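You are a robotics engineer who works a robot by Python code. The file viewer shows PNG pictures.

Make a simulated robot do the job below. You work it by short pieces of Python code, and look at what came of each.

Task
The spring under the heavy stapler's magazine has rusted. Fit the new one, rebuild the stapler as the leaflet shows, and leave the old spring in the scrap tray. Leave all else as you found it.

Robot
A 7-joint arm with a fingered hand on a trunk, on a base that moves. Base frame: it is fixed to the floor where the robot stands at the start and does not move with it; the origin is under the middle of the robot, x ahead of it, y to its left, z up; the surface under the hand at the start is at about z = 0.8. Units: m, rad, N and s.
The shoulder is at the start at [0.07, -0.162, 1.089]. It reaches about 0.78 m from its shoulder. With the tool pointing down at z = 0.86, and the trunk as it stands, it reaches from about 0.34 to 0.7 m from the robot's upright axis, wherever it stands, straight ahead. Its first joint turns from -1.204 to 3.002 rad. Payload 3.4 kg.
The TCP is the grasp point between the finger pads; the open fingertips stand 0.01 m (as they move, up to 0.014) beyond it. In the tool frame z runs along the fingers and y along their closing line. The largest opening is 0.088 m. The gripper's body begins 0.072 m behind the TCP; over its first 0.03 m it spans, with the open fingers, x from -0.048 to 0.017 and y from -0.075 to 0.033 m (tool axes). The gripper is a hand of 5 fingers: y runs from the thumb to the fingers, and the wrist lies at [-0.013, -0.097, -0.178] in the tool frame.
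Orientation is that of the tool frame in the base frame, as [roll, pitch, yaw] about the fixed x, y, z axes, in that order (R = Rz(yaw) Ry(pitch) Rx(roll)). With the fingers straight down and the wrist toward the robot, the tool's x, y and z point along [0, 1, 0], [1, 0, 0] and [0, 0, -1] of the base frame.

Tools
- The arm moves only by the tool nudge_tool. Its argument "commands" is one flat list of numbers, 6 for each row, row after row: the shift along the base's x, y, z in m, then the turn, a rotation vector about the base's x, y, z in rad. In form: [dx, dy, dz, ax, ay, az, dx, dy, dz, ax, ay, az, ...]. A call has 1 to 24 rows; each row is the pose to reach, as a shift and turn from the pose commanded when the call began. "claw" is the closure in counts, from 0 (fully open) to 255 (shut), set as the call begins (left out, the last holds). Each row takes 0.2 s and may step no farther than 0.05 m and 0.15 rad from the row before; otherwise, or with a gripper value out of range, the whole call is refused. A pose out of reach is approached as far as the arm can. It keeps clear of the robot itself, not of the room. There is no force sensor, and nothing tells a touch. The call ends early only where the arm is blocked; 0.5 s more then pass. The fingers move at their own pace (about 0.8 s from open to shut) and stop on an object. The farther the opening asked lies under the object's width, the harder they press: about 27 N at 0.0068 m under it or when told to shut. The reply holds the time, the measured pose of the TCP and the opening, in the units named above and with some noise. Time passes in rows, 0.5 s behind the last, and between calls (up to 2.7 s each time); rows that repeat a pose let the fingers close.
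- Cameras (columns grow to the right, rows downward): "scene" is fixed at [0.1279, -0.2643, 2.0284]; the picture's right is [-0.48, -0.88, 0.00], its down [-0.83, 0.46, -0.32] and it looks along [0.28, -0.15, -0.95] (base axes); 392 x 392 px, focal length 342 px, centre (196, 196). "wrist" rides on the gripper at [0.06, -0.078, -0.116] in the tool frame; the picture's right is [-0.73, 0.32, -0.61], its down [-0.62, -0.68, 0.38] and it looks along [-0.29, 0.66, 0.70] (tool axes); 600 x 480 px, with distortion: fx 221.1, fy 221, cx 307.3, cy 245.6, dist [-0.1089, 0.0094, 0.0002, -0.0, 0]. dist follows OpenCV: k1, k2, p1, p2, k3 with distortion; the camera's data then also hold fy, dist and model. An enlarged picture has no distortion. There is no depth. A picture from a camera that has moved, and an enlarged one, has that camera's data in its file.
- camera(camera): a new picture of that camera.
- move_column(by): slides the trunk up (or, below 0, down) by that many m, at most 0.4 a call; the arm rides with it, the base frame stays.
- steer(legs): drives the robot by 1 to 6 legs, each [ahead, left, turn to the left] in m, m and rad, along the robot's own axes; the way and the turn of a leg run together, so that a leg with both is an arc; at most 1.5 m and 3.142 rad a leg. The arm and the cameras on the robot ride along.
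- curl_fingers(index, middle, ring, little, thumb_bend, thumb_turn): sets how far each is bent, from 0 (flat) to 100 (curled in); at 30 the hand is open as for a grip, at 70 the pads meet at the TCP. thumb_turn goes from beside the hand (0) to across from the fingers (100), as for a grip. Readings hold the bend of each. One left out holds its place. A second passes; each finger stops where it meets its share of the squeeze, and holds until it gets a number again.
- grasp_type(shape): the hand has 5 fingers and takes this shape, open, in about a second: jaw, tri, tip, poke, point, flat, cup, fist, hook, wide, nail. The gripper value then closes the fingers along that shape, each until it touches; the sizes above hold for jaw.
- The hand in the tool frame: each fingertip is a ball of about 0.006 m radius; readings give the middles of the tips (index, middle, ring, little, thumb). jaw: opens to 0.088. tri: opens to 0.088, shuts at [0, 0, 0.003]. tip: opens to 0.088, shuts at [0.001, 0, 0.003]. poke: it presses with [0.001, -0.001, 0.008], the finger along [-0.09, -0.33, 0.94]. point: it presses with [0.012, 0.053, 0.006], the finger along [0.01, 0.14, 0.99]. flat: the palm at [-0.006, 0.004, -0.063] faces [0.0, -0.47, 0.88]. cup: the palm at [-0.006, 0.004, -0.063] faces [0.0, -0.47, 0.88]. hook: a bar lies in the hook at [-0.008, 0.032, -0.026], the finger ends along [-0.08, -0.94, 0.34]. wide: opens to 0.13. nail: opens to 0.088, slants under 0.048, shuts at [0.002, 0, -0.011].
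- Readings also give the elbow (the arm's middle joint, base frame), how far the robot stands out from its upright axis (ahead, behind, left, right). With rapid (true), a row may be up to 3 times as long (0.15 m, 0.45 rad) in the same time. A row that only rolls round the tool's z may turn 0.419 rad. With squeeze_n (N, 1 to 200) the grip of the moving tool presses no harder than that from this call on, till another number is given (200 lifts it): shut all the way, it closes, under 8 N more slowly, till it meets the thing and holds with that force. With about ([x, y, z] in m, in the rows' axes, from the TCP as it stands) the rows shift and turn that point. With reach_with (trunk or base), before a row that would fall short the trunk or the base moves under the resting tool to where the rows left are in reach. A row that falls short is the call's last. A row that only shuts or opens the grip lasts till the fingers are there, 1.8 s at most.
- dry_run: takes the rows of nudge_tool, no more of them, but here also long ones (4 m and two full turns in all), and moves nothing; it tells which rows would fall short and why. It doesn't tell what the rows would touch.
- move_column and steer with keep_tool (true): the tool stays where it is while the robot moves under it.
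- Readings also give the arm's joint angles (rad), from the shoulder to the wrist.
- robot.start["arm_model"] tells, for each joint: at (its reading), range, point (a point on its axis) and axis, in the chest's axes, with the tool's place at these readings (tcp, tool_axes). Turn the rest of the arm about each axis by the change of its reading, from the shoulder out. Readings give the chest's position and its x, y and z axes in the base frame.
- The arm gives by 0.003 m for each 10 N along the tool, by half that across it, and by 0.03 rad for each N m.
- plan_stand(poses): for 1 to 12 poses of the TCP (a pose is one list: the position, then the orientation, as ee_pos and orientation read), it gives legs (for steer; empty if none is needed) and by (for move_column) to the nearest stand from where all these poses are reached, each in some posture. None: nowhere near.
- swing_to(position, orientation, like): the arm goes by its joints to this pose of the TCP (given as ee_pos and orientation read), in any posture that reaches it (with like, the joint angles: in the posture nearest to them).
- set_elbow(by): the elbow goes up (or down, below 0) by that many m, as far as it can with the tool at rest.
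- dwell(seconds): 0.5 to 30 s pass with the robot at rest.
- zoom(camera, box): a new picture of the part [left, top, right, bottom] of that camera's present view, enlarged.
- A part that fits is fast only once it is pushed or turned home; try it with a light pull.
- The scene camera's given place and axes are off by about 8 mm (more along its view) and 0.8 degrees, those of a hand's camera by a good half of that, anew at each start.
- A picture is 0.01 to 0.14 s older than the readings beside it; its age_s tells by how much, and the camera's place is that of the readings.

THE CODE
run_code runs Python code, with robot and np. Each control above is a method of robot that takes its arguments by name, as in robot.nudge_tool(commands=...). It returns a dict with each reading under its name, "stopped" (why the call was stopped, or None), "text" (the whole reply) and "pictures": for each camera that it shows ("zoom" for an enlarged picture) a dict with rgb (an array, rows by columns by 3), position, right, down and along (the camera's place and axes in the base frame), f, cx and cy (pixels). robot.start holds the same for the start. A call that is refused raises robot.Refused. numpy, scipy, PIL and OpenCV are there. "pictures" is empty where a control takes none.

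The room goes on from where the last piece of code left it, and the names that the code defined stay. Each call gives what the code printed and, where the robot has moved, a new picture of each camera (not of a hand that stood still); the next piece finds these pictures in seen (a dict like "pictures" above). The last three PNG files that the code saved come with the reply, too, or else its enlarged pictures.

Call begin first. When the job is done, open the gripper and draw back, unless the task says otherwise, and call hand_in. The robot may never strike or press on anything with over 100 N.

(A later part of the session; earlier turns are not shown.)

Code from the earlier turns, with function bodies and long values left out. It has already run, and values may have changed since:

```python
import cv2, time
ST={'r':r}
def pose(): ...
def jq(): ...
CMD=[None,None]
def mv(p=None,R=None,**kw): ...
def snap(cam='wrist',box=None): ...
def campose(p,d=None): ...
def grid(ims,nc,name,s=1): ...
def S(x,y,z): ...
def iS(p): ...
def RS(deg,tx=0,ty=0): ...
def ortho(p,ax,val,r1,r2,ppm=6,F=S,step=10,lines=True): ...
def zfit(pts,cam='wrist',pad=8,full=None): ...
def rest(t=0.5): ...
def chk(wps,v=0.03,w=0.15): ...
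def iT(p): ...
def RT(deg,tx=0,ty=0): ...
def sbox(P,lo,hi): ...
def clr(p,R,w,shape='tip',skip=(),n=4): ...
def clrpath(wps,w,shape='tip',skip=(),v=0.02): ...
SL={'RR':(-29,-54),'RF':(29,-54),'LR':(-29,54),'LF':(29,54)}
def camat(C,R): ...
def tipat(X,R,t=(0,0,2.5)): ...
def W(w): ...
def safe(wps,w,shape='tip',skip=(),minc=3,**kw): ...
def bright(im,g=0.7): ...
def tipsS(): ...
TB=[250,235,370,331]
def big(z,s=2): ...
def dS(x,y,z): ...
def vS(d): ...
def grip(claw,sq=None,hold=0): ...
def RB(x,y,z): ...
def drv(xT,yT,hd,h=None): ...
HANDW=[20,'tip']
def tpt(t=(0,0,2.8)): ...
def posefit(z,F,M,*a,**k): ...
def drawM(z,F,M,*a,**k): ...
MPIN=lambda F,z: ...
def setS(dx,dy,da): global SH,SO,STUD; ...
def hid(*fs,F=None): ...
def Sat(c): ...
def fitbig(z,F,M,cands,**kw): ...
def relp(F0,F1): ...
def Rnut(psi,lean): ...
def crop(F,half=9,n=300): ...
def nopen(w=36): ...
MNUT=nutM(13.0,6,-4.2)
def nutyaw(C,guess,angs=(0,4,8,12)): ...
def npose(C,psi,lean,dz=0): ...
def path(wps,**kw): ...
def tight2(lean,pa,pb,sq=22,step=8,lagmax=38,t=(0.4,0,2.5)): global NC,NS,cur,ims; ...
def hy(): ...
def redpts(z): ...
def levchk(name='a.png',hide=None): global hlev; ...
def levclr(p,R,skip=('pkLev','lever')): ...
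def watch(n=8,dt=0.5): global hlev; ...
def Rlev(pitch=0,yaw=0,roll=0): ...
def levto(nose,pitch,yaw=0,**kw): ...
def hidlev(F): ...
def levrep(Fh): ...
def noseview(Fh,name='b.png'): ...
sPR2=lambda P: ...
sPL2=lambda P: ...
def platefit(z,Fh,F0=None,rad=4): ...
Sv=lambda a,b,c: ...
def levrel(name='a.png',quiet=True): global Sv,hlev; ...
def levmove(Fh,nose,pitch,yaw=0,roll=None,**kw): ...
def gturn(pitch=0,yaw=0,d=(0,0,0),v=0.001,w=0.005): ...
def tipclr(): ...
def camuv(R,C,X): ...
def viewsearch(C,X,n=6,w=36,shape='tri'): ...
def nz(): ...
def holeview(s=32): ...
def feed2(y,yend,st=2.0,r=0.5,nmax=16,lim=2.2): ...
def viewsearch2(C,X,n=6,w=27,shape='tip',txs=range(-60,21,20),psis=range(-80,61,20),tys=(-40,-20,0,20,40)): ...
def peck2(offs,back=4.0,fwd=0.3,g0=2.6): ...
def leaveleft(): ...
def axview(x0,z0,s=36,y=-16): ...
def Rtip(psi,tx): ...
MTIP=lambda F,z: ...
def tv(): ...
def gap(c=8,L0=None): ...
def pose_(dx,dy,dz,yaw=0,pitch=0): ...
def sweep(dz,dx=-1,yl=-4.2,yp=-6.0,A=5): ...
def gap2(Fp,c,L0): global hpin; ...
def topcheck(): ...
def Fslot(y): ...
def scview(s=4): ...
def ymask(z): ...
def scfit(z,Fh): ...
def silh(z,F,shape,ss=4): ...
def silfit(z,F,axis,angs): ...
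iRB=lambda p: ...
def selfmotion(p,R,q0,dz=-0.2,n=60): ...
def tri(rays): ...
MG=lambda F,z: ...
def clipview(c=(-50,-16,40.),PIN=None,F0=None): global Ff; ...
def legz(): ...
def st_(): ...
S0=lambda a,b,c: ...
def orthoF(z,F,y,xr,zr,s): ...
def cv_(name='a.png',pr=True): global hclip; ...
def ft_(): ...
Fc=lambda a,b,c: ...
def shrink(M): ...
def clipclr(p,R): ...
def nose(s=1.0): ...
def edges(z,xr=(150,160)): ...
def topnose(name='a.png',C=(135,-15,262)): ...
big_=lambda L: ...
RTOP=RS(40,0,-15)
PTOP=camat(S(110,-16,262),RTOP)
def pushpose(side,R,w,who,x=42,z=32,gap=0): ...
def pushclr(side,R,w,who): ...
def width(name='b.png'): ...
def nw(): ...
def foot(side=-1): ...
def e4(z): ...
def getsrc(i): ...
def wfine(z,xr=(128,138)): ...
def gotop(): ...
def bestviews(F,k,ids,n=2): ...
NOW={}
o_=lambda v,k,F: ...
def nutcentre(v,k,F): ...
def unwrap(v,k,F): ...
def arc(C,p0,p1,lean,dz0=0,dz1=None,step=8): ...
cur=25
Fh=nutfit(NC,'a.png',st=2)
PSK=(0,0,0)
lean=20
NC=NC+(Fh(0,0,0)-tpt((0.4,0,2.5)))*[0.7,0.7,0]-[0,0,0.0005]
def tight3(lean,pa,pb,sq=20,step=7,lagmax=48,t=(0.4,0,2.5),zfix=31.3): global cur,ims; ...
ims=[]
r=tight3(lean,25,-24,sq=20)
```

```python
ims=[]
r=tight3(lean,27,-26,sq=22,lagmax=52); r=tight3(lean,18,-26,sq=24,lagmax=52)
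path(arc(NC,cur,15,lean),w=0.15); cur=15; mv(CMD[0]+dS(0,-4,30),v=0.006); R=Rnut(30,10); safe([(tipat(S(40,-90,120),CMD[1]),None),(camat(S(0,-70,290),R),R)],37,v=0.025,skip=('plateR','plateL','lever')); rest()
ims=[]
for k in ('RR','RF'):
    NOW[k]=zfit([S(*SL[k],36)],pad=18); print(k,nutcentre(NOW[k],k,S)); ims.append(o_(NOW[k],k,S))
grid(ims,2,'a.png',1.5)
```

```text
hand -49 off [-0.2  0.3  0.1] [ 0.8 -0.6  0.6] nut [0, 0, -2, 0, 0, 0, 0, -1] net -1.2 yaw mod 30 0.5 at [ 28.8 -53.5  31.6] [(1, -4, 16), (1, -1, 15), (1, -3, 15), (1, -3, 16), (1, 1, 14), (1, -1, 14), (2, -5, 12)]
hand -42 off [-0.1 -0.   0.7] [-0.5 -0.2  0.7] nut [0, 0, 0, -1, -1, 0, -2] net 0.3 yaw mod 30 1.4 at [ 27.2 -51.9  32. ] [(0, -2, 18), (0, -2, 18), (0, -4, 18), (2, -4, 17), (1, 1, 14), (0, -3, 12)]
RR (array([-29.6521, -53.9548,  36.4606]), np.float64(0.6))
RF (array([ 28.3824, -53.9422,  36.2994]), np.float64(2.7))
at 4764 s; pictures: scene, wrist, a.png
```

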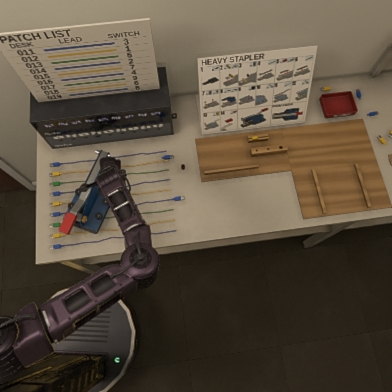

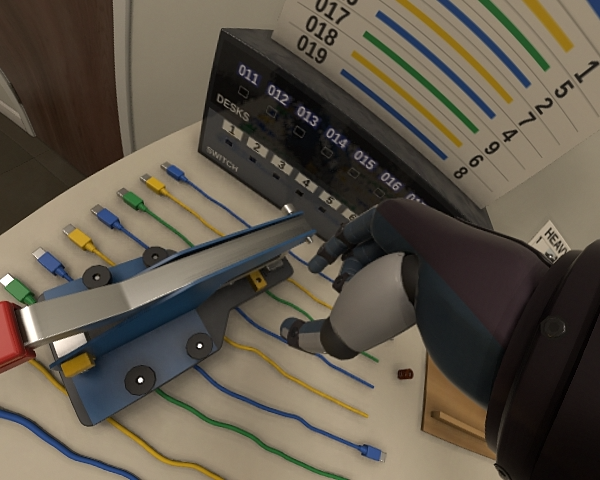

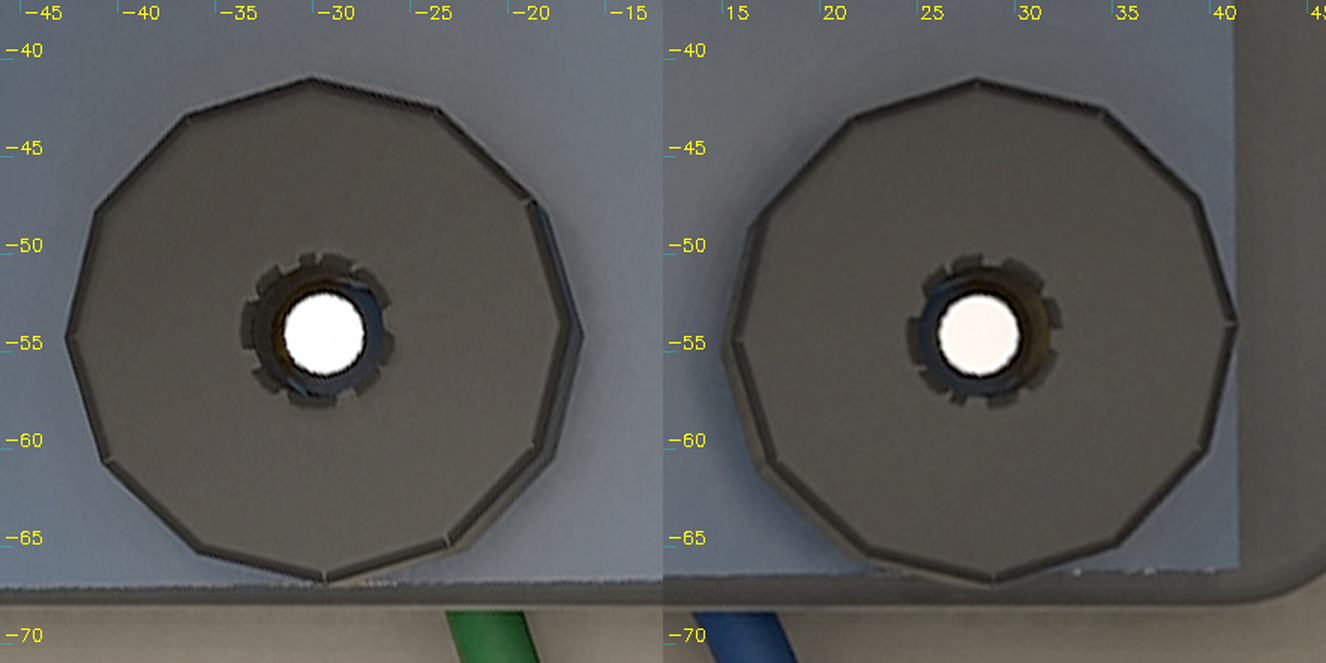

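```python
NOART=('plateR','plateL','lever')
w=[(RB(0.45,-0.36,1.02),RT(-5,5,-15))]; print(chk(w),iT(w[0][0])); safe(w,37,v=0.025,skip=NOART)
drv(0.165,0.2,15,1.26); print(jq(),iS(pose()[0]))
w=[(S(170,-70,200),RS(35,0,-12)),(PTOP,RTOP)]; print(chk(w),clrpath(w,37)); safe(w,37,v=0.02,minc=8); rest(); width('b.png'); topnose()
```

```text
(0.553, 1.104, array([ 0.67,  1.59, -1.17,  1.96,  0.67, -0.27,  0.97])) [543.9475 -92.8793 220.    ]
base [ 0.2286  0.122  -0.123 ] T [0.1674 0.1978]
[ 0.817  1.642 -1.215  2.019  0.899 -0.347  0.784] [ 115.3685 -109.5539  219.9   ]
(0.503, 1.097, array([ 0.98,  1.07, -1.16,  1.5 ,  0.66, -0.78,  0.69])) (16.8, 'index', 'switch')
   (100, 108) [-12.1, -11.6, -9.1, -8.4, -7.7, 13.5, 14.2, 16.0, 16.6, 19.3]
   (150, 158) [-11.4, -8.3, -7.6, -7.1, 14.1, 14.9, 16.8, 19.8]
   (179, 184) [-11.1, -8.1, -7.5, -6.7, 15.0, 17.0, 19.9]
[109.1903 -13.6677 259.7587]
at 4773 s; pictures: scene, wrist, b.png, a.png
```

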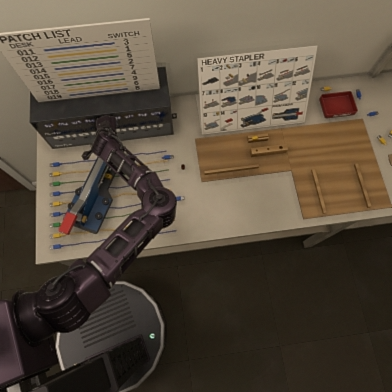

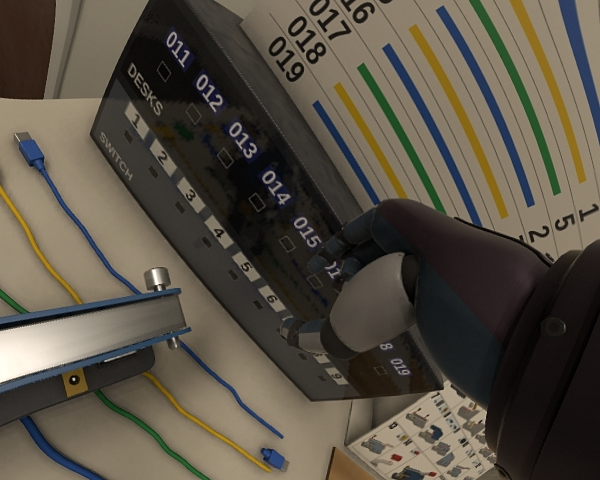

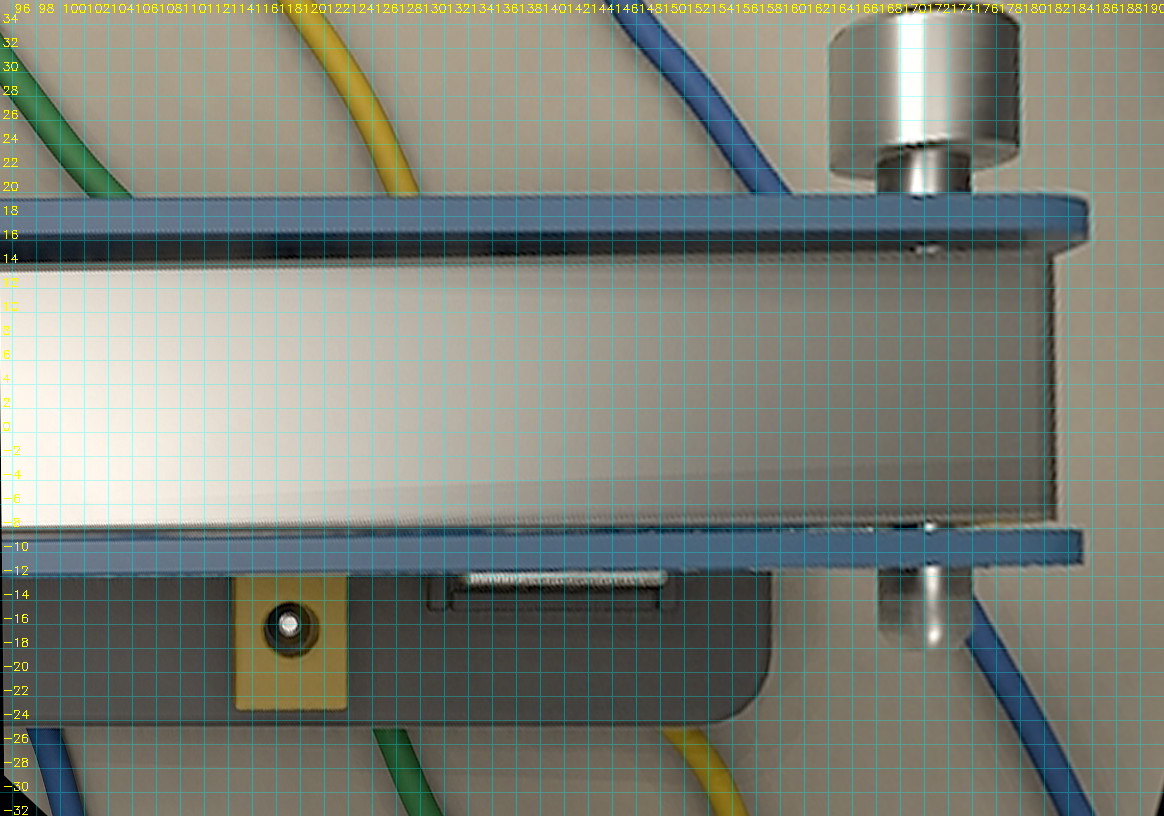

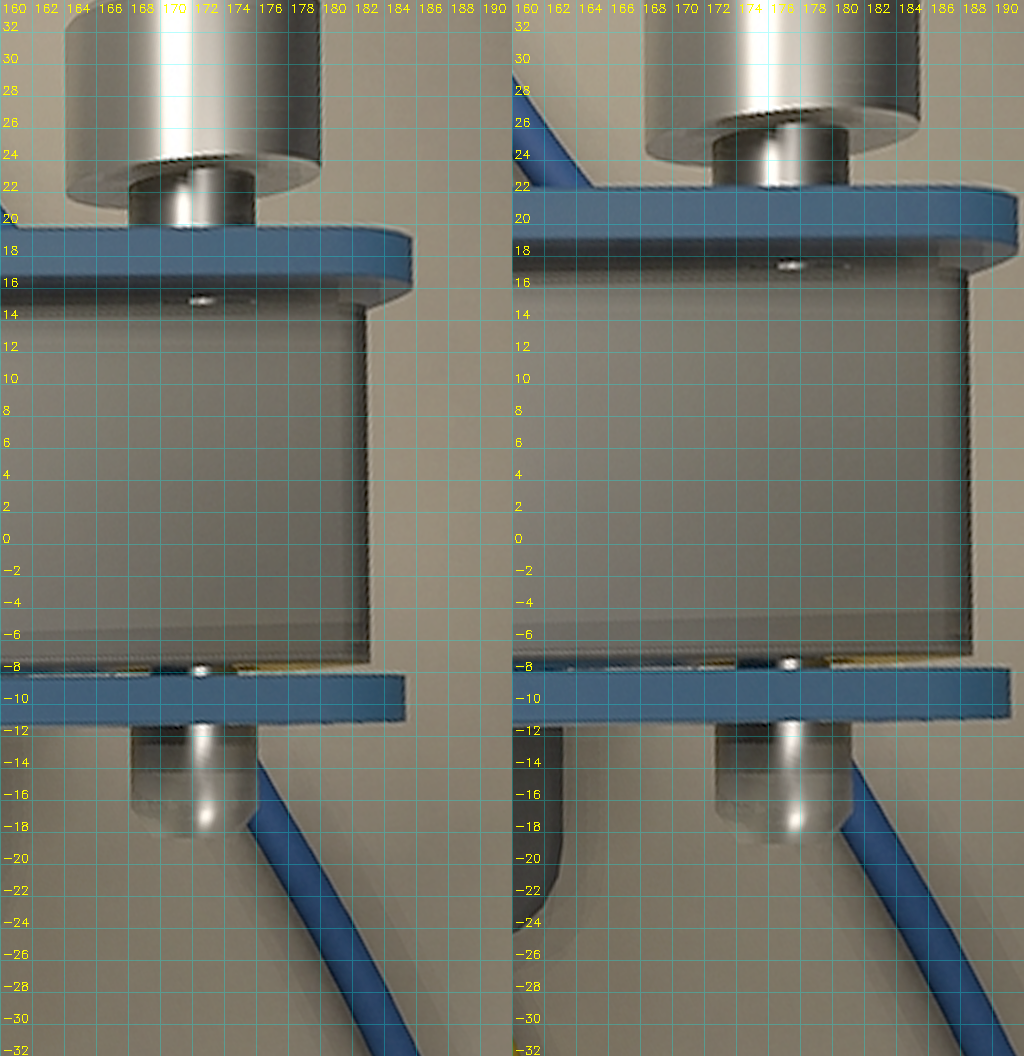

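```python
setS(0.3,2.3,0)
PC=np.array([176.5,29.0,95.0])   # model origin of MPIN (head middle)
Rq=RS(90.8,0,-15); pq=tipat(S(PC[0]+0.3,PC[1]+6-27.75,PC[2]),Rq)
w=[(CMD[0]+dS(-40,0,-5),None),(pq+dS(-8,0,60),Rq),(pq+dS(-4,0,26),Rq)]; print(chk(w+[(pq,Rq)]),clrpath(w,70),clr(pq,Rq,70,skip=('pinFs',)))
safe(w,70,v=0.015,claw=W(70),minc=4); HANDW[0]=70; rest(); print(ST['r']['grip_width'],tipsS()[[0,4]])
z=zfit([S(160,45,96),S(195,45,96),S(160,-30,96),S(195,-30,96)],pad=4); ST['z']=z
hd=hid(lambda P:sbox(P,(100,-14,80),(190,18,107)))
Fp,xp=posefit(z,Sat(PC),MPIN,(1.5,1.5,0.7),(1,0.01,1),rad=3,ds=0.4,hide=hd); print(xp.round(1),iS(Fp(0,0,0)))
zb=big(z,2); drawM(zb,Fp,MPIN,(255,255,0),hide=hd); grid([zb['rgb']],1,'a.png')
```

```text
stapler now off its first place by [-4.6 22.7  0. ] -7.64
(0.546, 1.03, array([ 0.93,  0.96, -1.2 ,  1.25,  1.55, -0.65, -0.83])) (15.3, 'index', 'switch') [(12.5, 'middle', 'plateL'), (12.7, 'thumb', 'plateR'), (15.3, 'middle', 'lever'), (16.7, 'thumb', 'lever')]
0.0688 [[173.2  46.5 117.7]
 [172.5 -35.6 118.8]]
[-0.5  0.1 -0.4 -0.4 -0.  -0.1] [176.0203  29.0558  94.5636]
at 4777 s; pictures: scene, wrist, a.png
```

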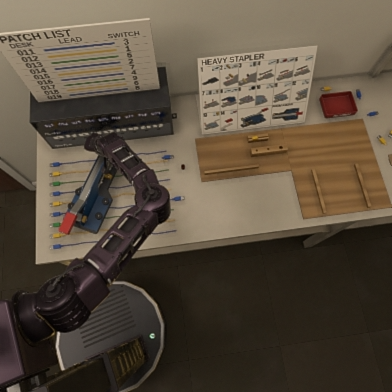

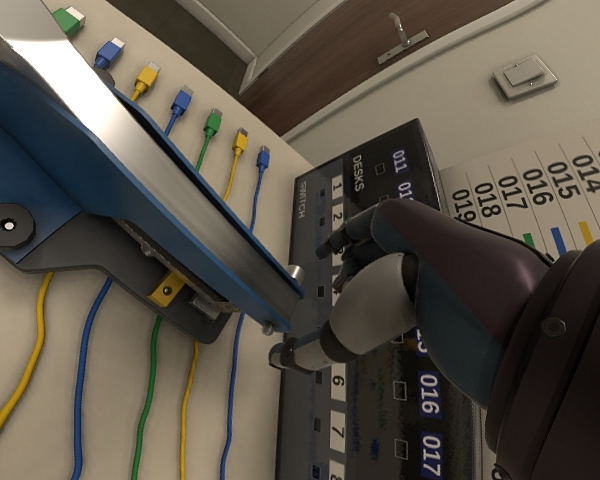

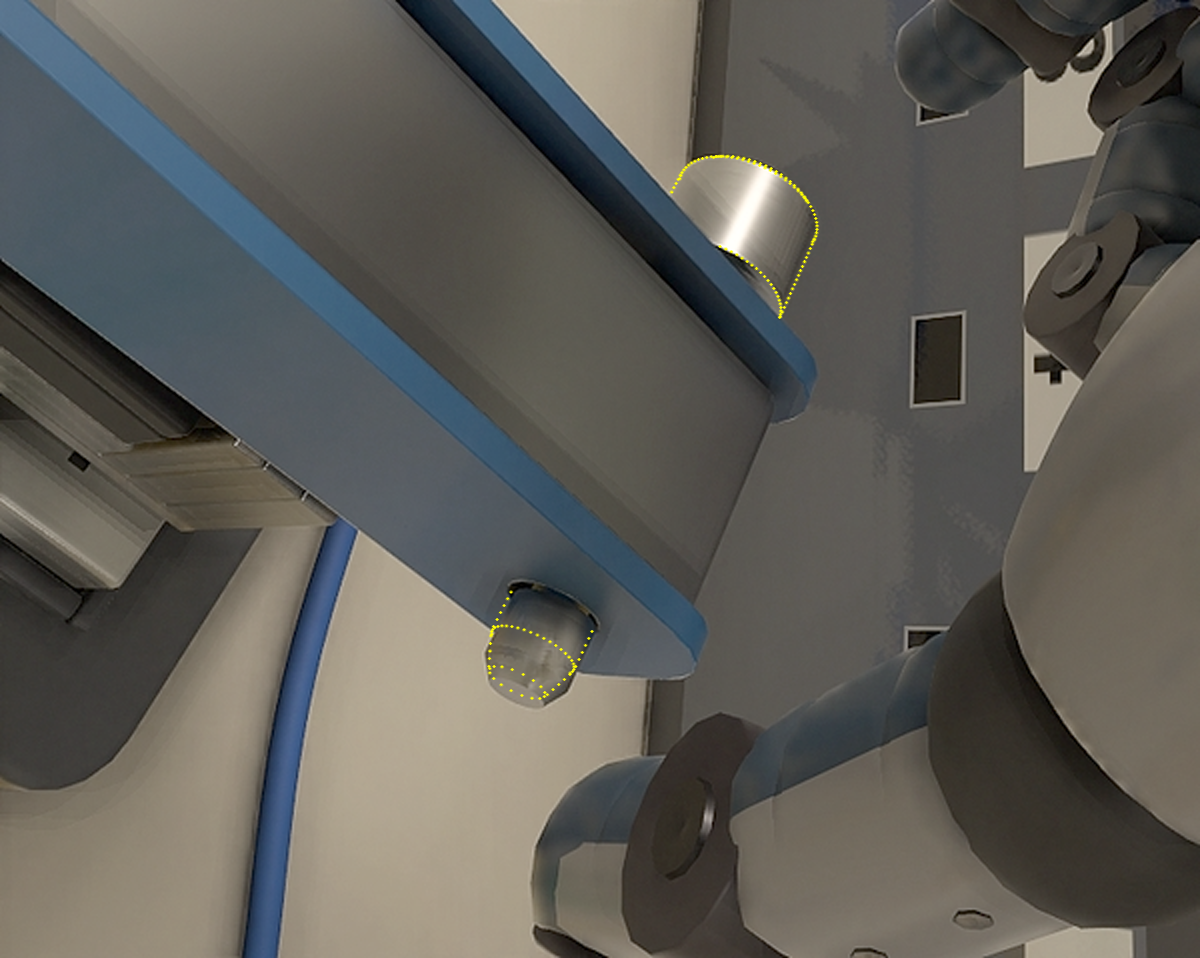

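```python
t=tipsS()[[0,4]]; mv(CMD[0]+dS(176.1-t[:,0].mean(),7.3-t[:,1].mean(),93.6-t[:,2].mean()),v=0.004); rest(); snap(); t=tipsS()[[0,4]]; print(t)
mv(CMD[0]+0.7*dS(176.1-t[:,0].mean(),7.3-t[:,1].mean(),93.6-t[:,2].mean())); print(tipsS()[[0,4]])
ims=[nose(1.5)]; NBX=ST['z']['box']
grip(255,sq=6); st_(); print(tipsS()[[0,4]]); ims.append(nose(1.5)); grid(ims,2,'a.png')
```

```text
[[176.5  50.6  94. ]
 [175.8 -31.5  94.9]]
[[176.1  48.8  94.8]
 [175.4 -33.3  95.7]]
grip 0.0515 [48.0, 96.0, 97.0, 99.0, 45.0, 100.0] [[-0.0004, 0.0301, 0.0031], [-0.0068, -0.0026, -0.0432], [0.0004, -0.0353, 0.0037]]
hand [174.4   8.4  97.9] lag [-0.9  0.9 -0.3] 0.0515 65.4
[[175.2  38.6  94.8]
 [175.4 -26.8  94.3]]
at 4781 s; pictures: scene, wrist, a.png
```

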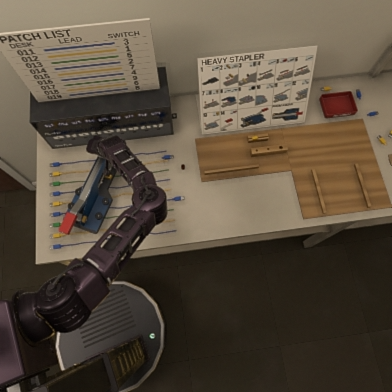

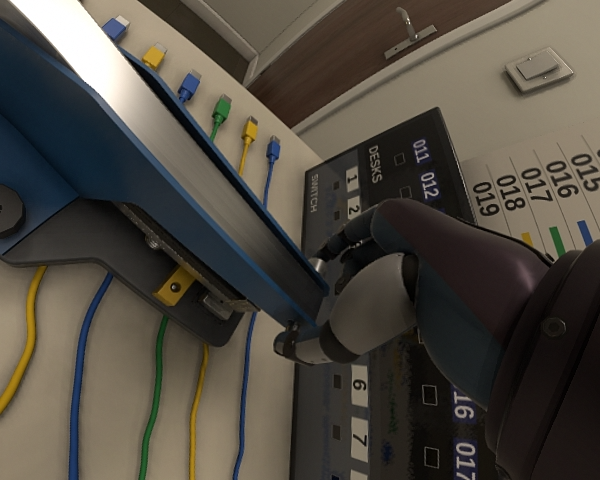

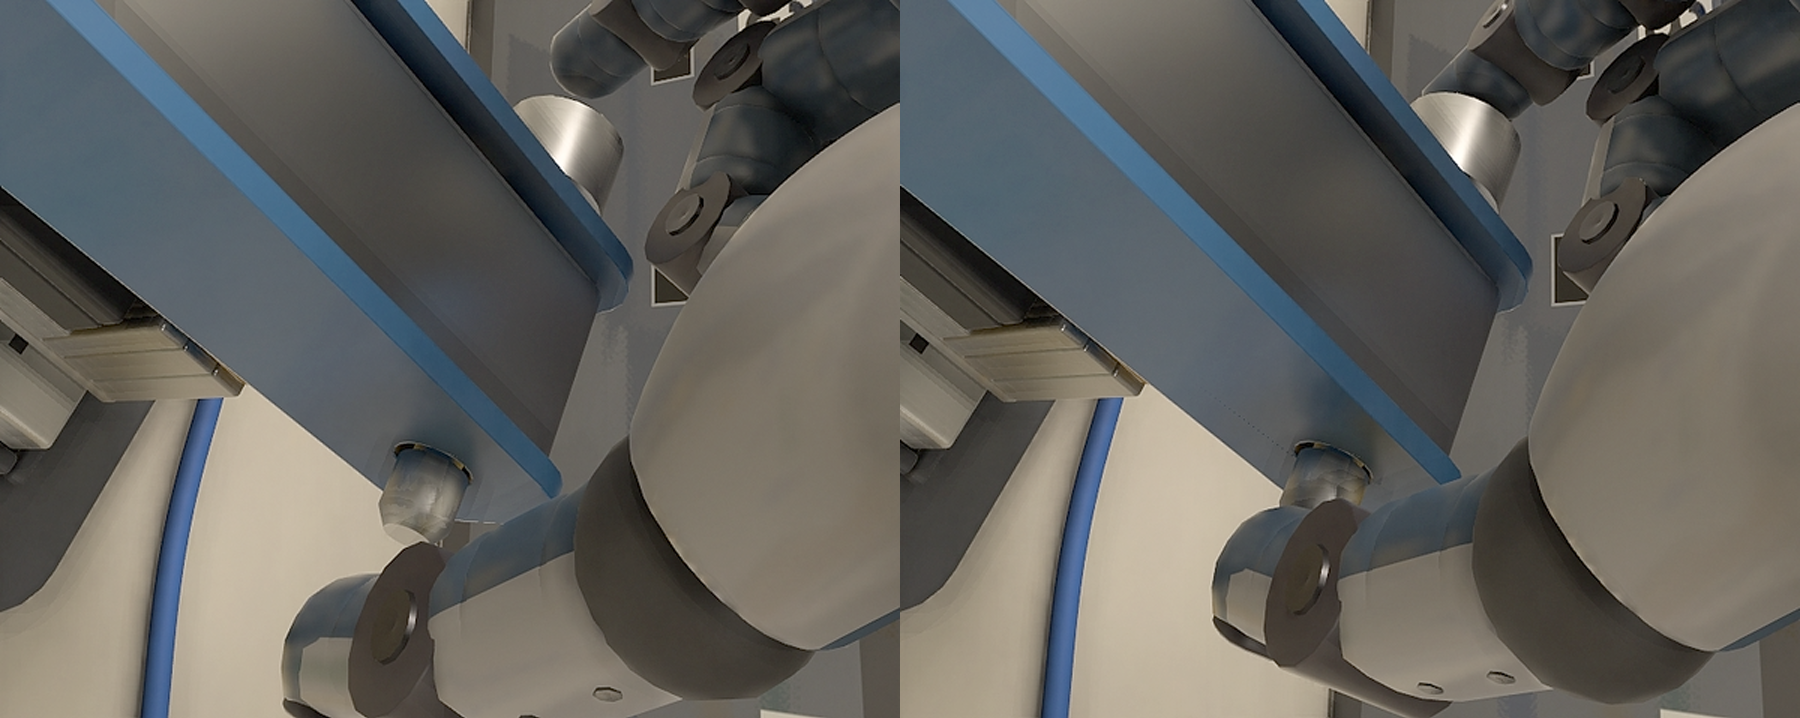

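```python
def pinv():
    z=snap('wrist',NBX); ST['z']=z; return bright(z['rgb'])
ims=[]
for d in ((0,-1.5,1.0),(0,-2,0),(0,-2,0),(0,-1.5,0)):
    mv(CMD[0]+dS(*d),v=0.0007); st_(); ft_(); ims.append(pinv())
grid(ims,2,'a.png',1.4)
```

```text
hand [174.4   7.2  98.3] lag [-0.9  1.2 -0.9] 0.0523 65.3
    tips [0.0001, 0.0303, 0.003] [0.0004, -0.035, 0.0031]
hand [174.3   4.9  98.2] lag [-1.   0.9 -0.9] 0.0526 64.0
    tips [0.0, 0.0313, 0.0046] [0.0002, -0.0327, 0.003]
hand [174.7   4.4  97.3] lag [-0.6  2.4 -1.9] 0.0535 64.3
    tips [-0.0003, 0.0321, 0.004] [0.0001, -0.0322, 0.0019]
hand [174.8   2.3  99. ] lag [-0.5  1.8 -0.2] 0.0538 64.3
    tips [-0.0003, 0.0321, 0.004] [0.0001, -0.0322, 0.0019]
at 4786 s; pictures: scene, wrist, a.png
```

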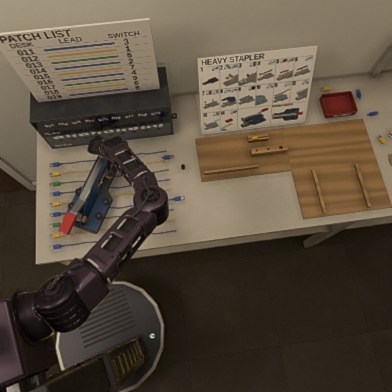

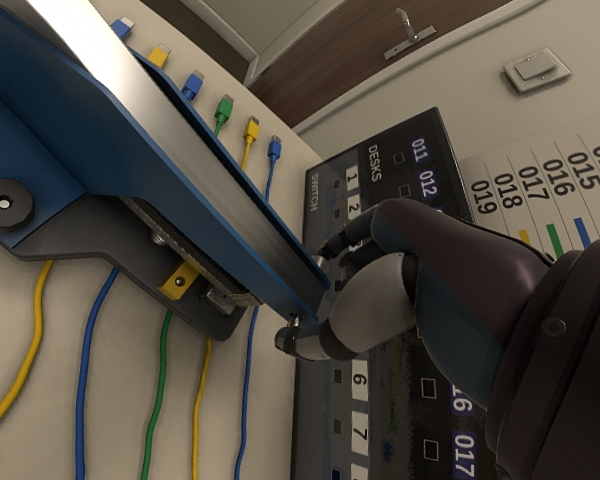

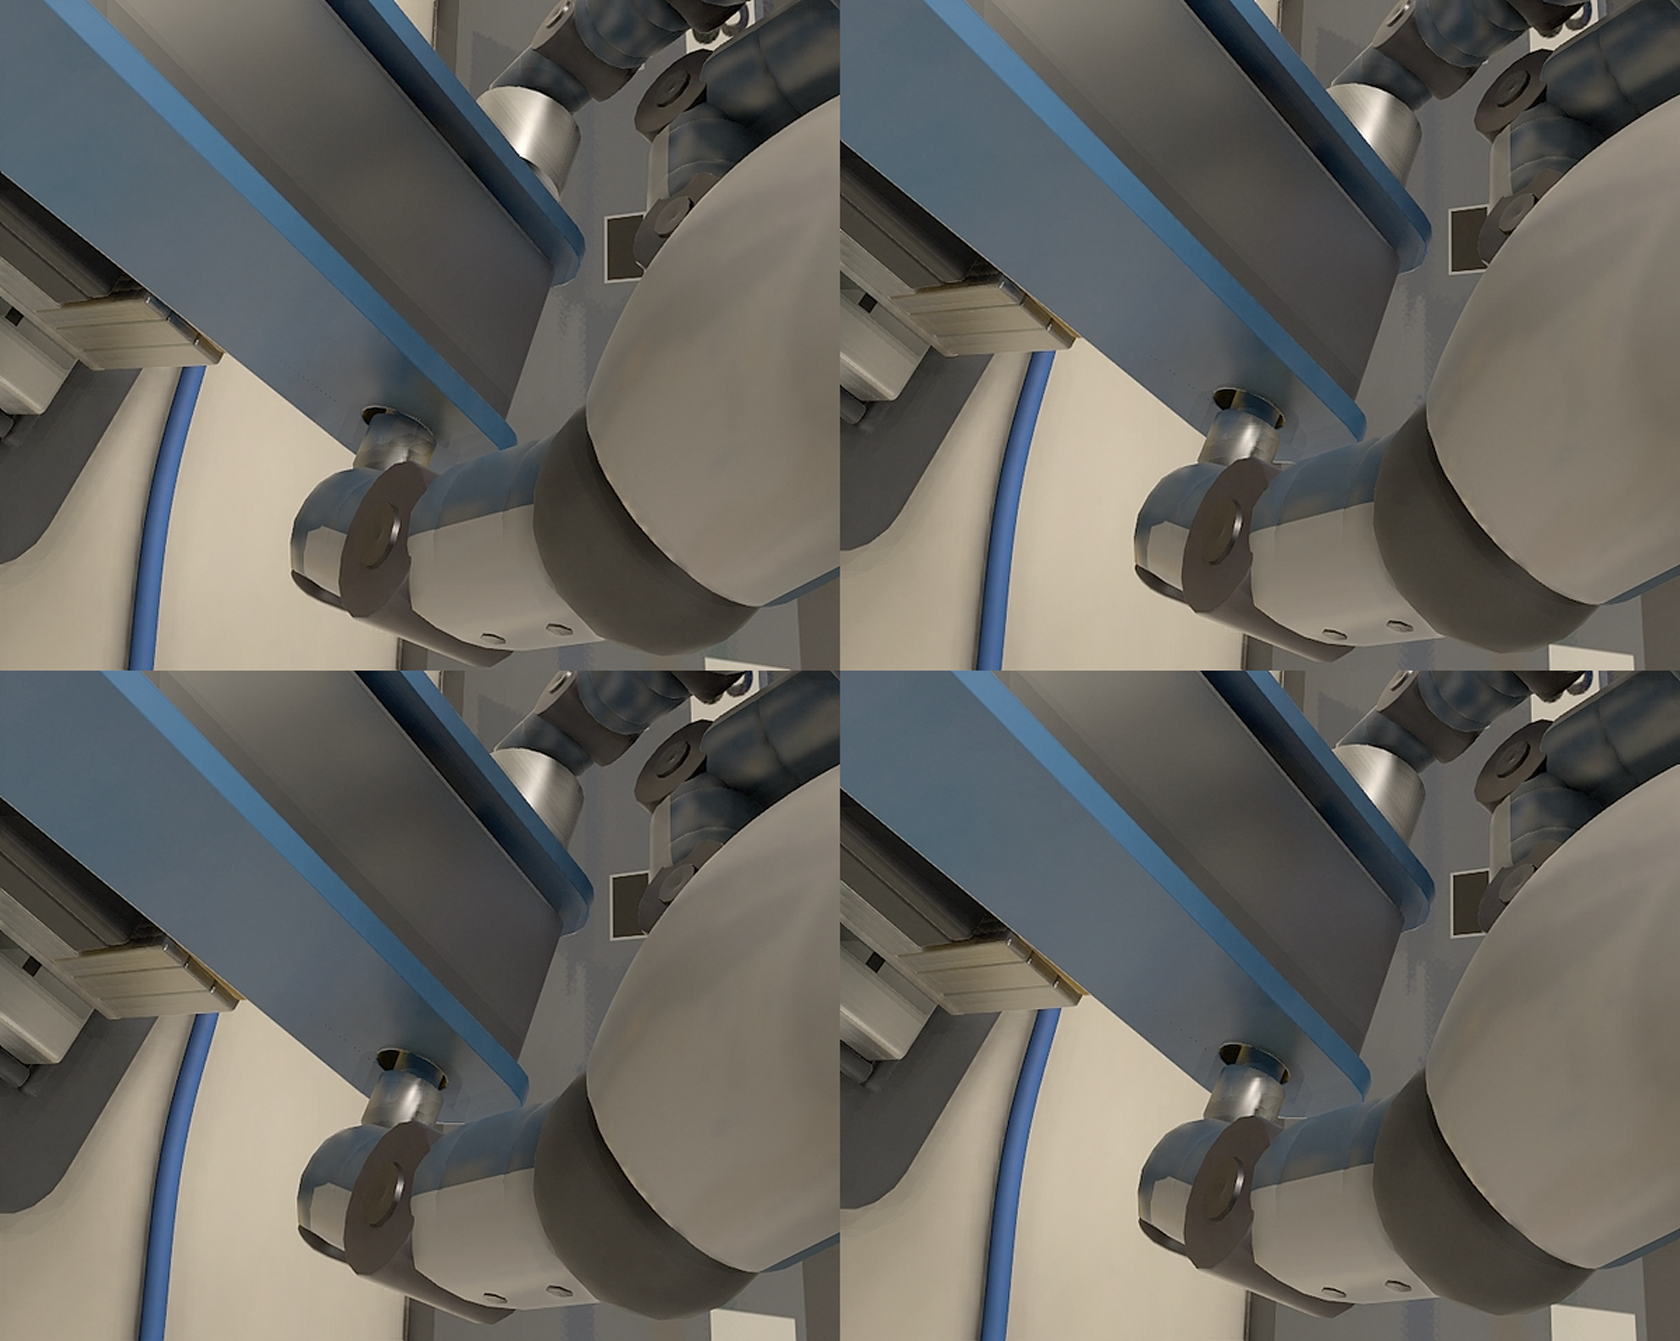

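```python
p0=CMD[0]+dS(0,1.0,0); ims=[]
def tipy(): 
    f=ST['r']['fingertips']; return round(float(iS(pose()[0])[1]+(f[0][1]+f[4][1])*500),1)
print(tipy())
for dz in (1.0,2.0,3.0,4.0):
    path([(p0+dS(dx,0,dz),None) for dx in (0.8,1.6,0.8,0,-0.8,-1.6,-0.8,0)]); st_(); print('   ',tipy()); ims.append(pinv())
grid(ims,2,'a.png',1.4)
```

```text
2.4
hand [175.    3.   99.2] lag [-0.4  1.5 -1. ] 0.0539 65.1
    2.0
hand [175.    3.4  99. ] lag [-0.4  1.9 -2.2] 0.0507 63.8
    3.2
hand [174.5   2.4  99.3] lag [-0.9  0.9 -2.9] 0.0511 63.7
    4.6
hand [174.7   2.7 100. ] lag [-0.7  1.2 -3.2] 0.0515 63.8
    4.6
at 4793 s; pictures: scene, wrist, a.png
```

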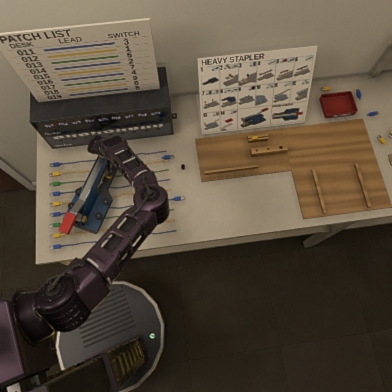

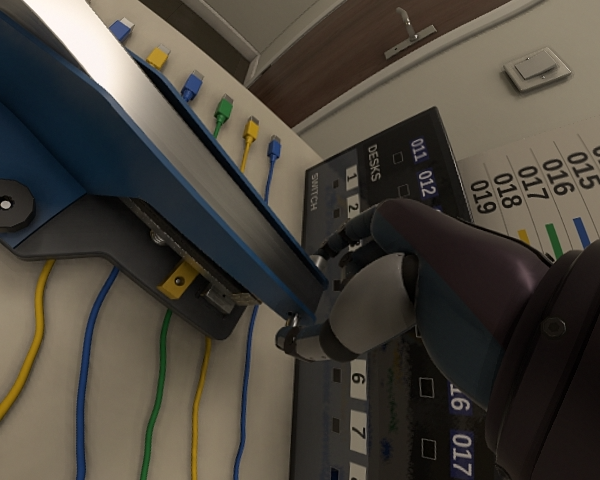

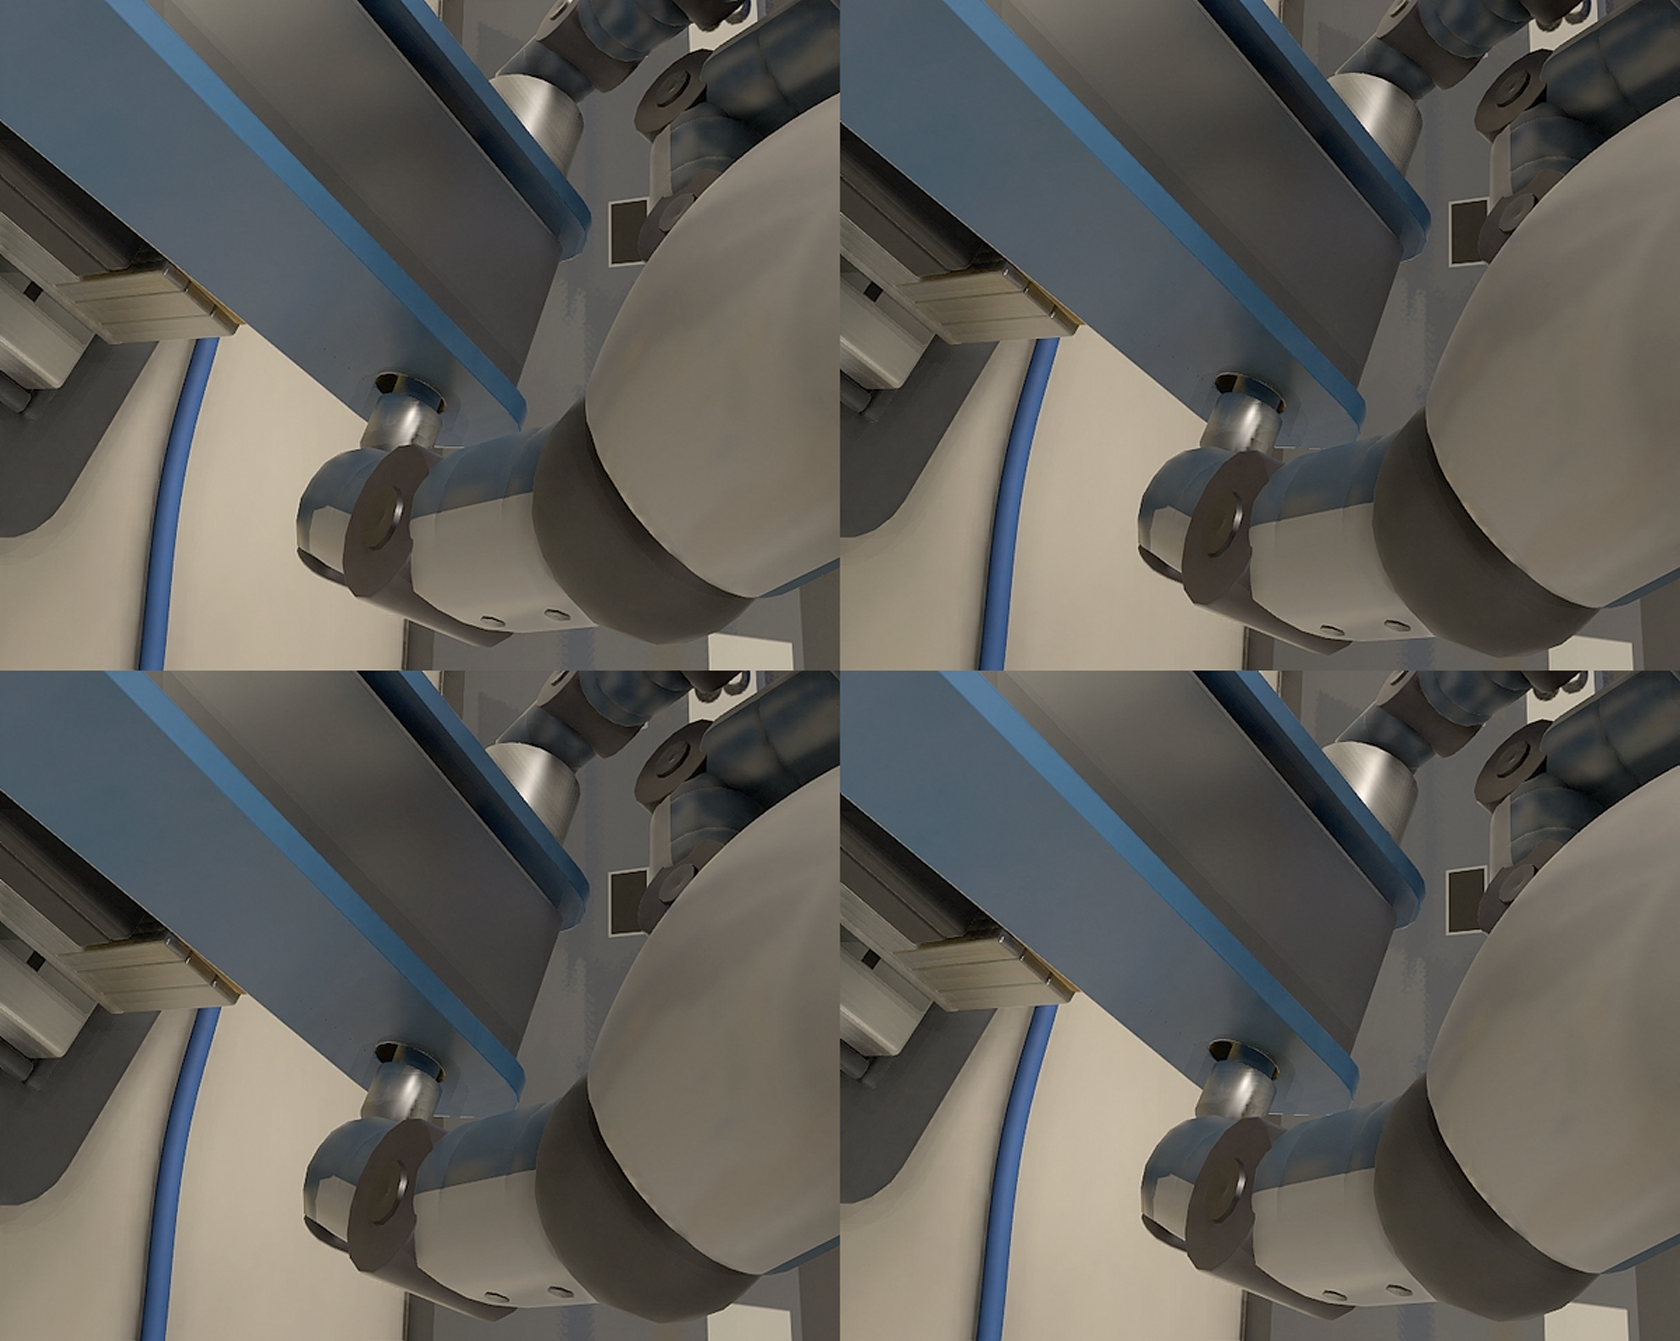

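```python
def holeview(name='a.png'):
    z=zfit([S(176,-15,95)],pad=10); ST['z']=z; print(iS(campose(z)[0]))
    im=ortho(z,'y',-13.4,(166,186),(83,105),36,step=2,lines=False)
    if name: grid([cv2.resize(bright(z['rgb']),(990,792),interpolation=cv2.INTER_CUBIC),im],2,name)
    return z
z=holeview()
```

```text
[ 87.9494 -70.6738 193.211 ]
at 4793 s; pictures: a.png
```

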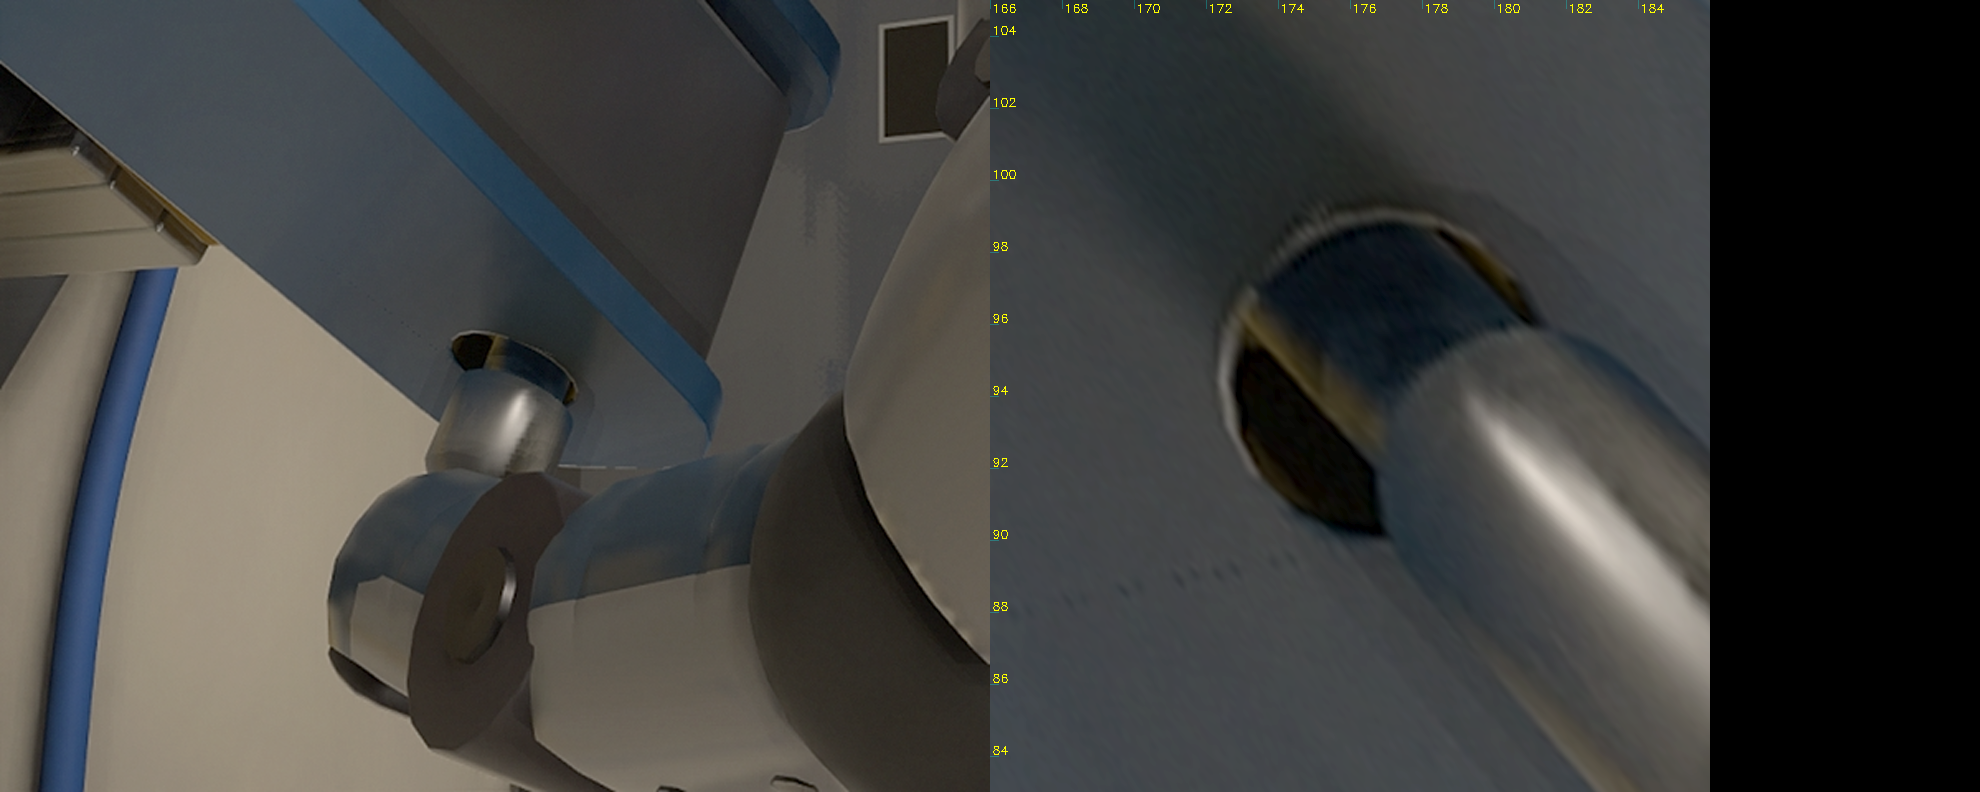

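```python
ims=[]
for dx in (-2.5,-4.0):
    path([(p0+dS(dx,0,dz),None) for dz in (4,3.2,2.4,1.6,0.8,0,0.8,1.6,2.4)]); st_(); print('   ',tipy()); ft_()
    z=holeview(None); ims+= [cv2.resize(bright(z['rgb']),(750,600),interpolation=cv2.INTER_CUBIC),ortho(z,'y',-13.4,(166,186),(83,105),27,step=2,lines=False)]
grid(ims,2,'a.png')
```

```text
hand [172.8   2.2  99.6] lag [-0.1  0.7 -2. ] 0.0518 65.3
    3.3
    tips [0.0, 0.0335, 0.0038] [-0.0001, -0.0318, 0.0022]
[ 86.5753 -71.0558 193.1183]
hand [171.5   2.   99.9] lag [ 0.1  0.5 -1.6] 0.0509 64.0
    0.4
    tips [-0.0012, 0.0304, 0.0031] [0.0005, -0.0336, 0.0022]
[ 85.2283 -70.9408 192.9231]
at 4796 s; pictures: scene, wrist, a.png
```

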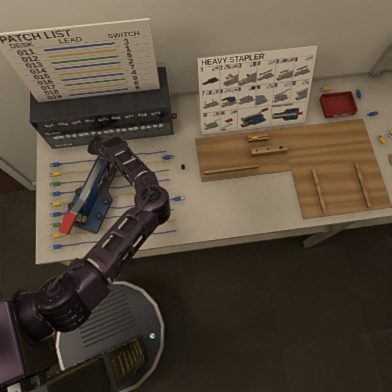

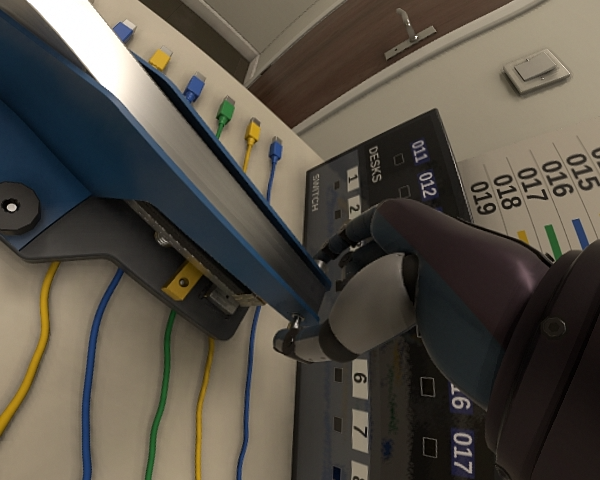

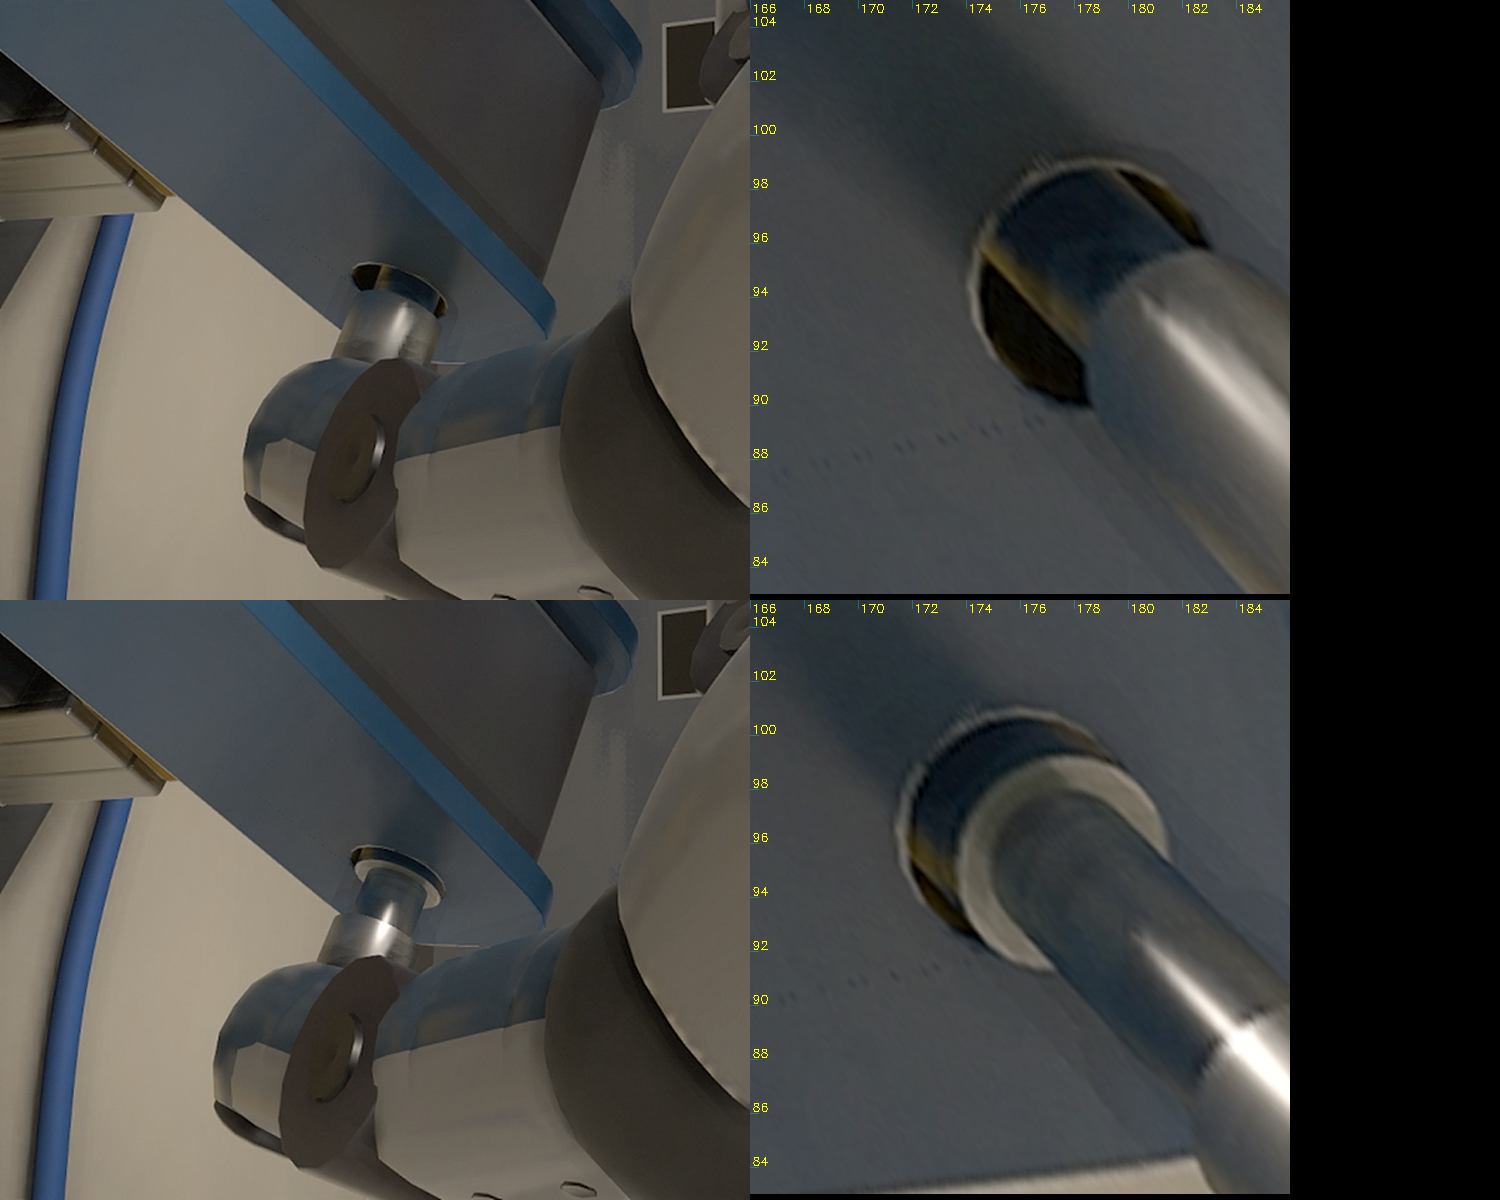

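```python
mv(p0+dS(-1.5,-1.5,0.5),v=0.001); st_(); mv(p0+dS(-1.2,-0.5,0),v=0.001); st_(); ft_()
mv(claw=W(70),hold=1); safe([(CMD[0]+dS(-3,0,30),None)],70,v=0.006,minc=0.5,skip=('pinFs',)); mv(claw=W(28)); HANDW[0]=28
gotop(); topnose(); print(ST['r']['time_s'])
```

```text
hand [172.2   2.  100. ] lag [-1.6  2.   0.3] 0.0511 64.7
hand [172.1   1.5  99.1] lag [-2.1  0.5 -0.1] 0.0511 64.7
    tips [0.0003, 0.0311, 0.003] [0.0005, -0.0336, 0.0022]
[108.0773 -17.667  260.3212]
4806.7
at 4807 s; pictures: scene, wrist, a.png
```

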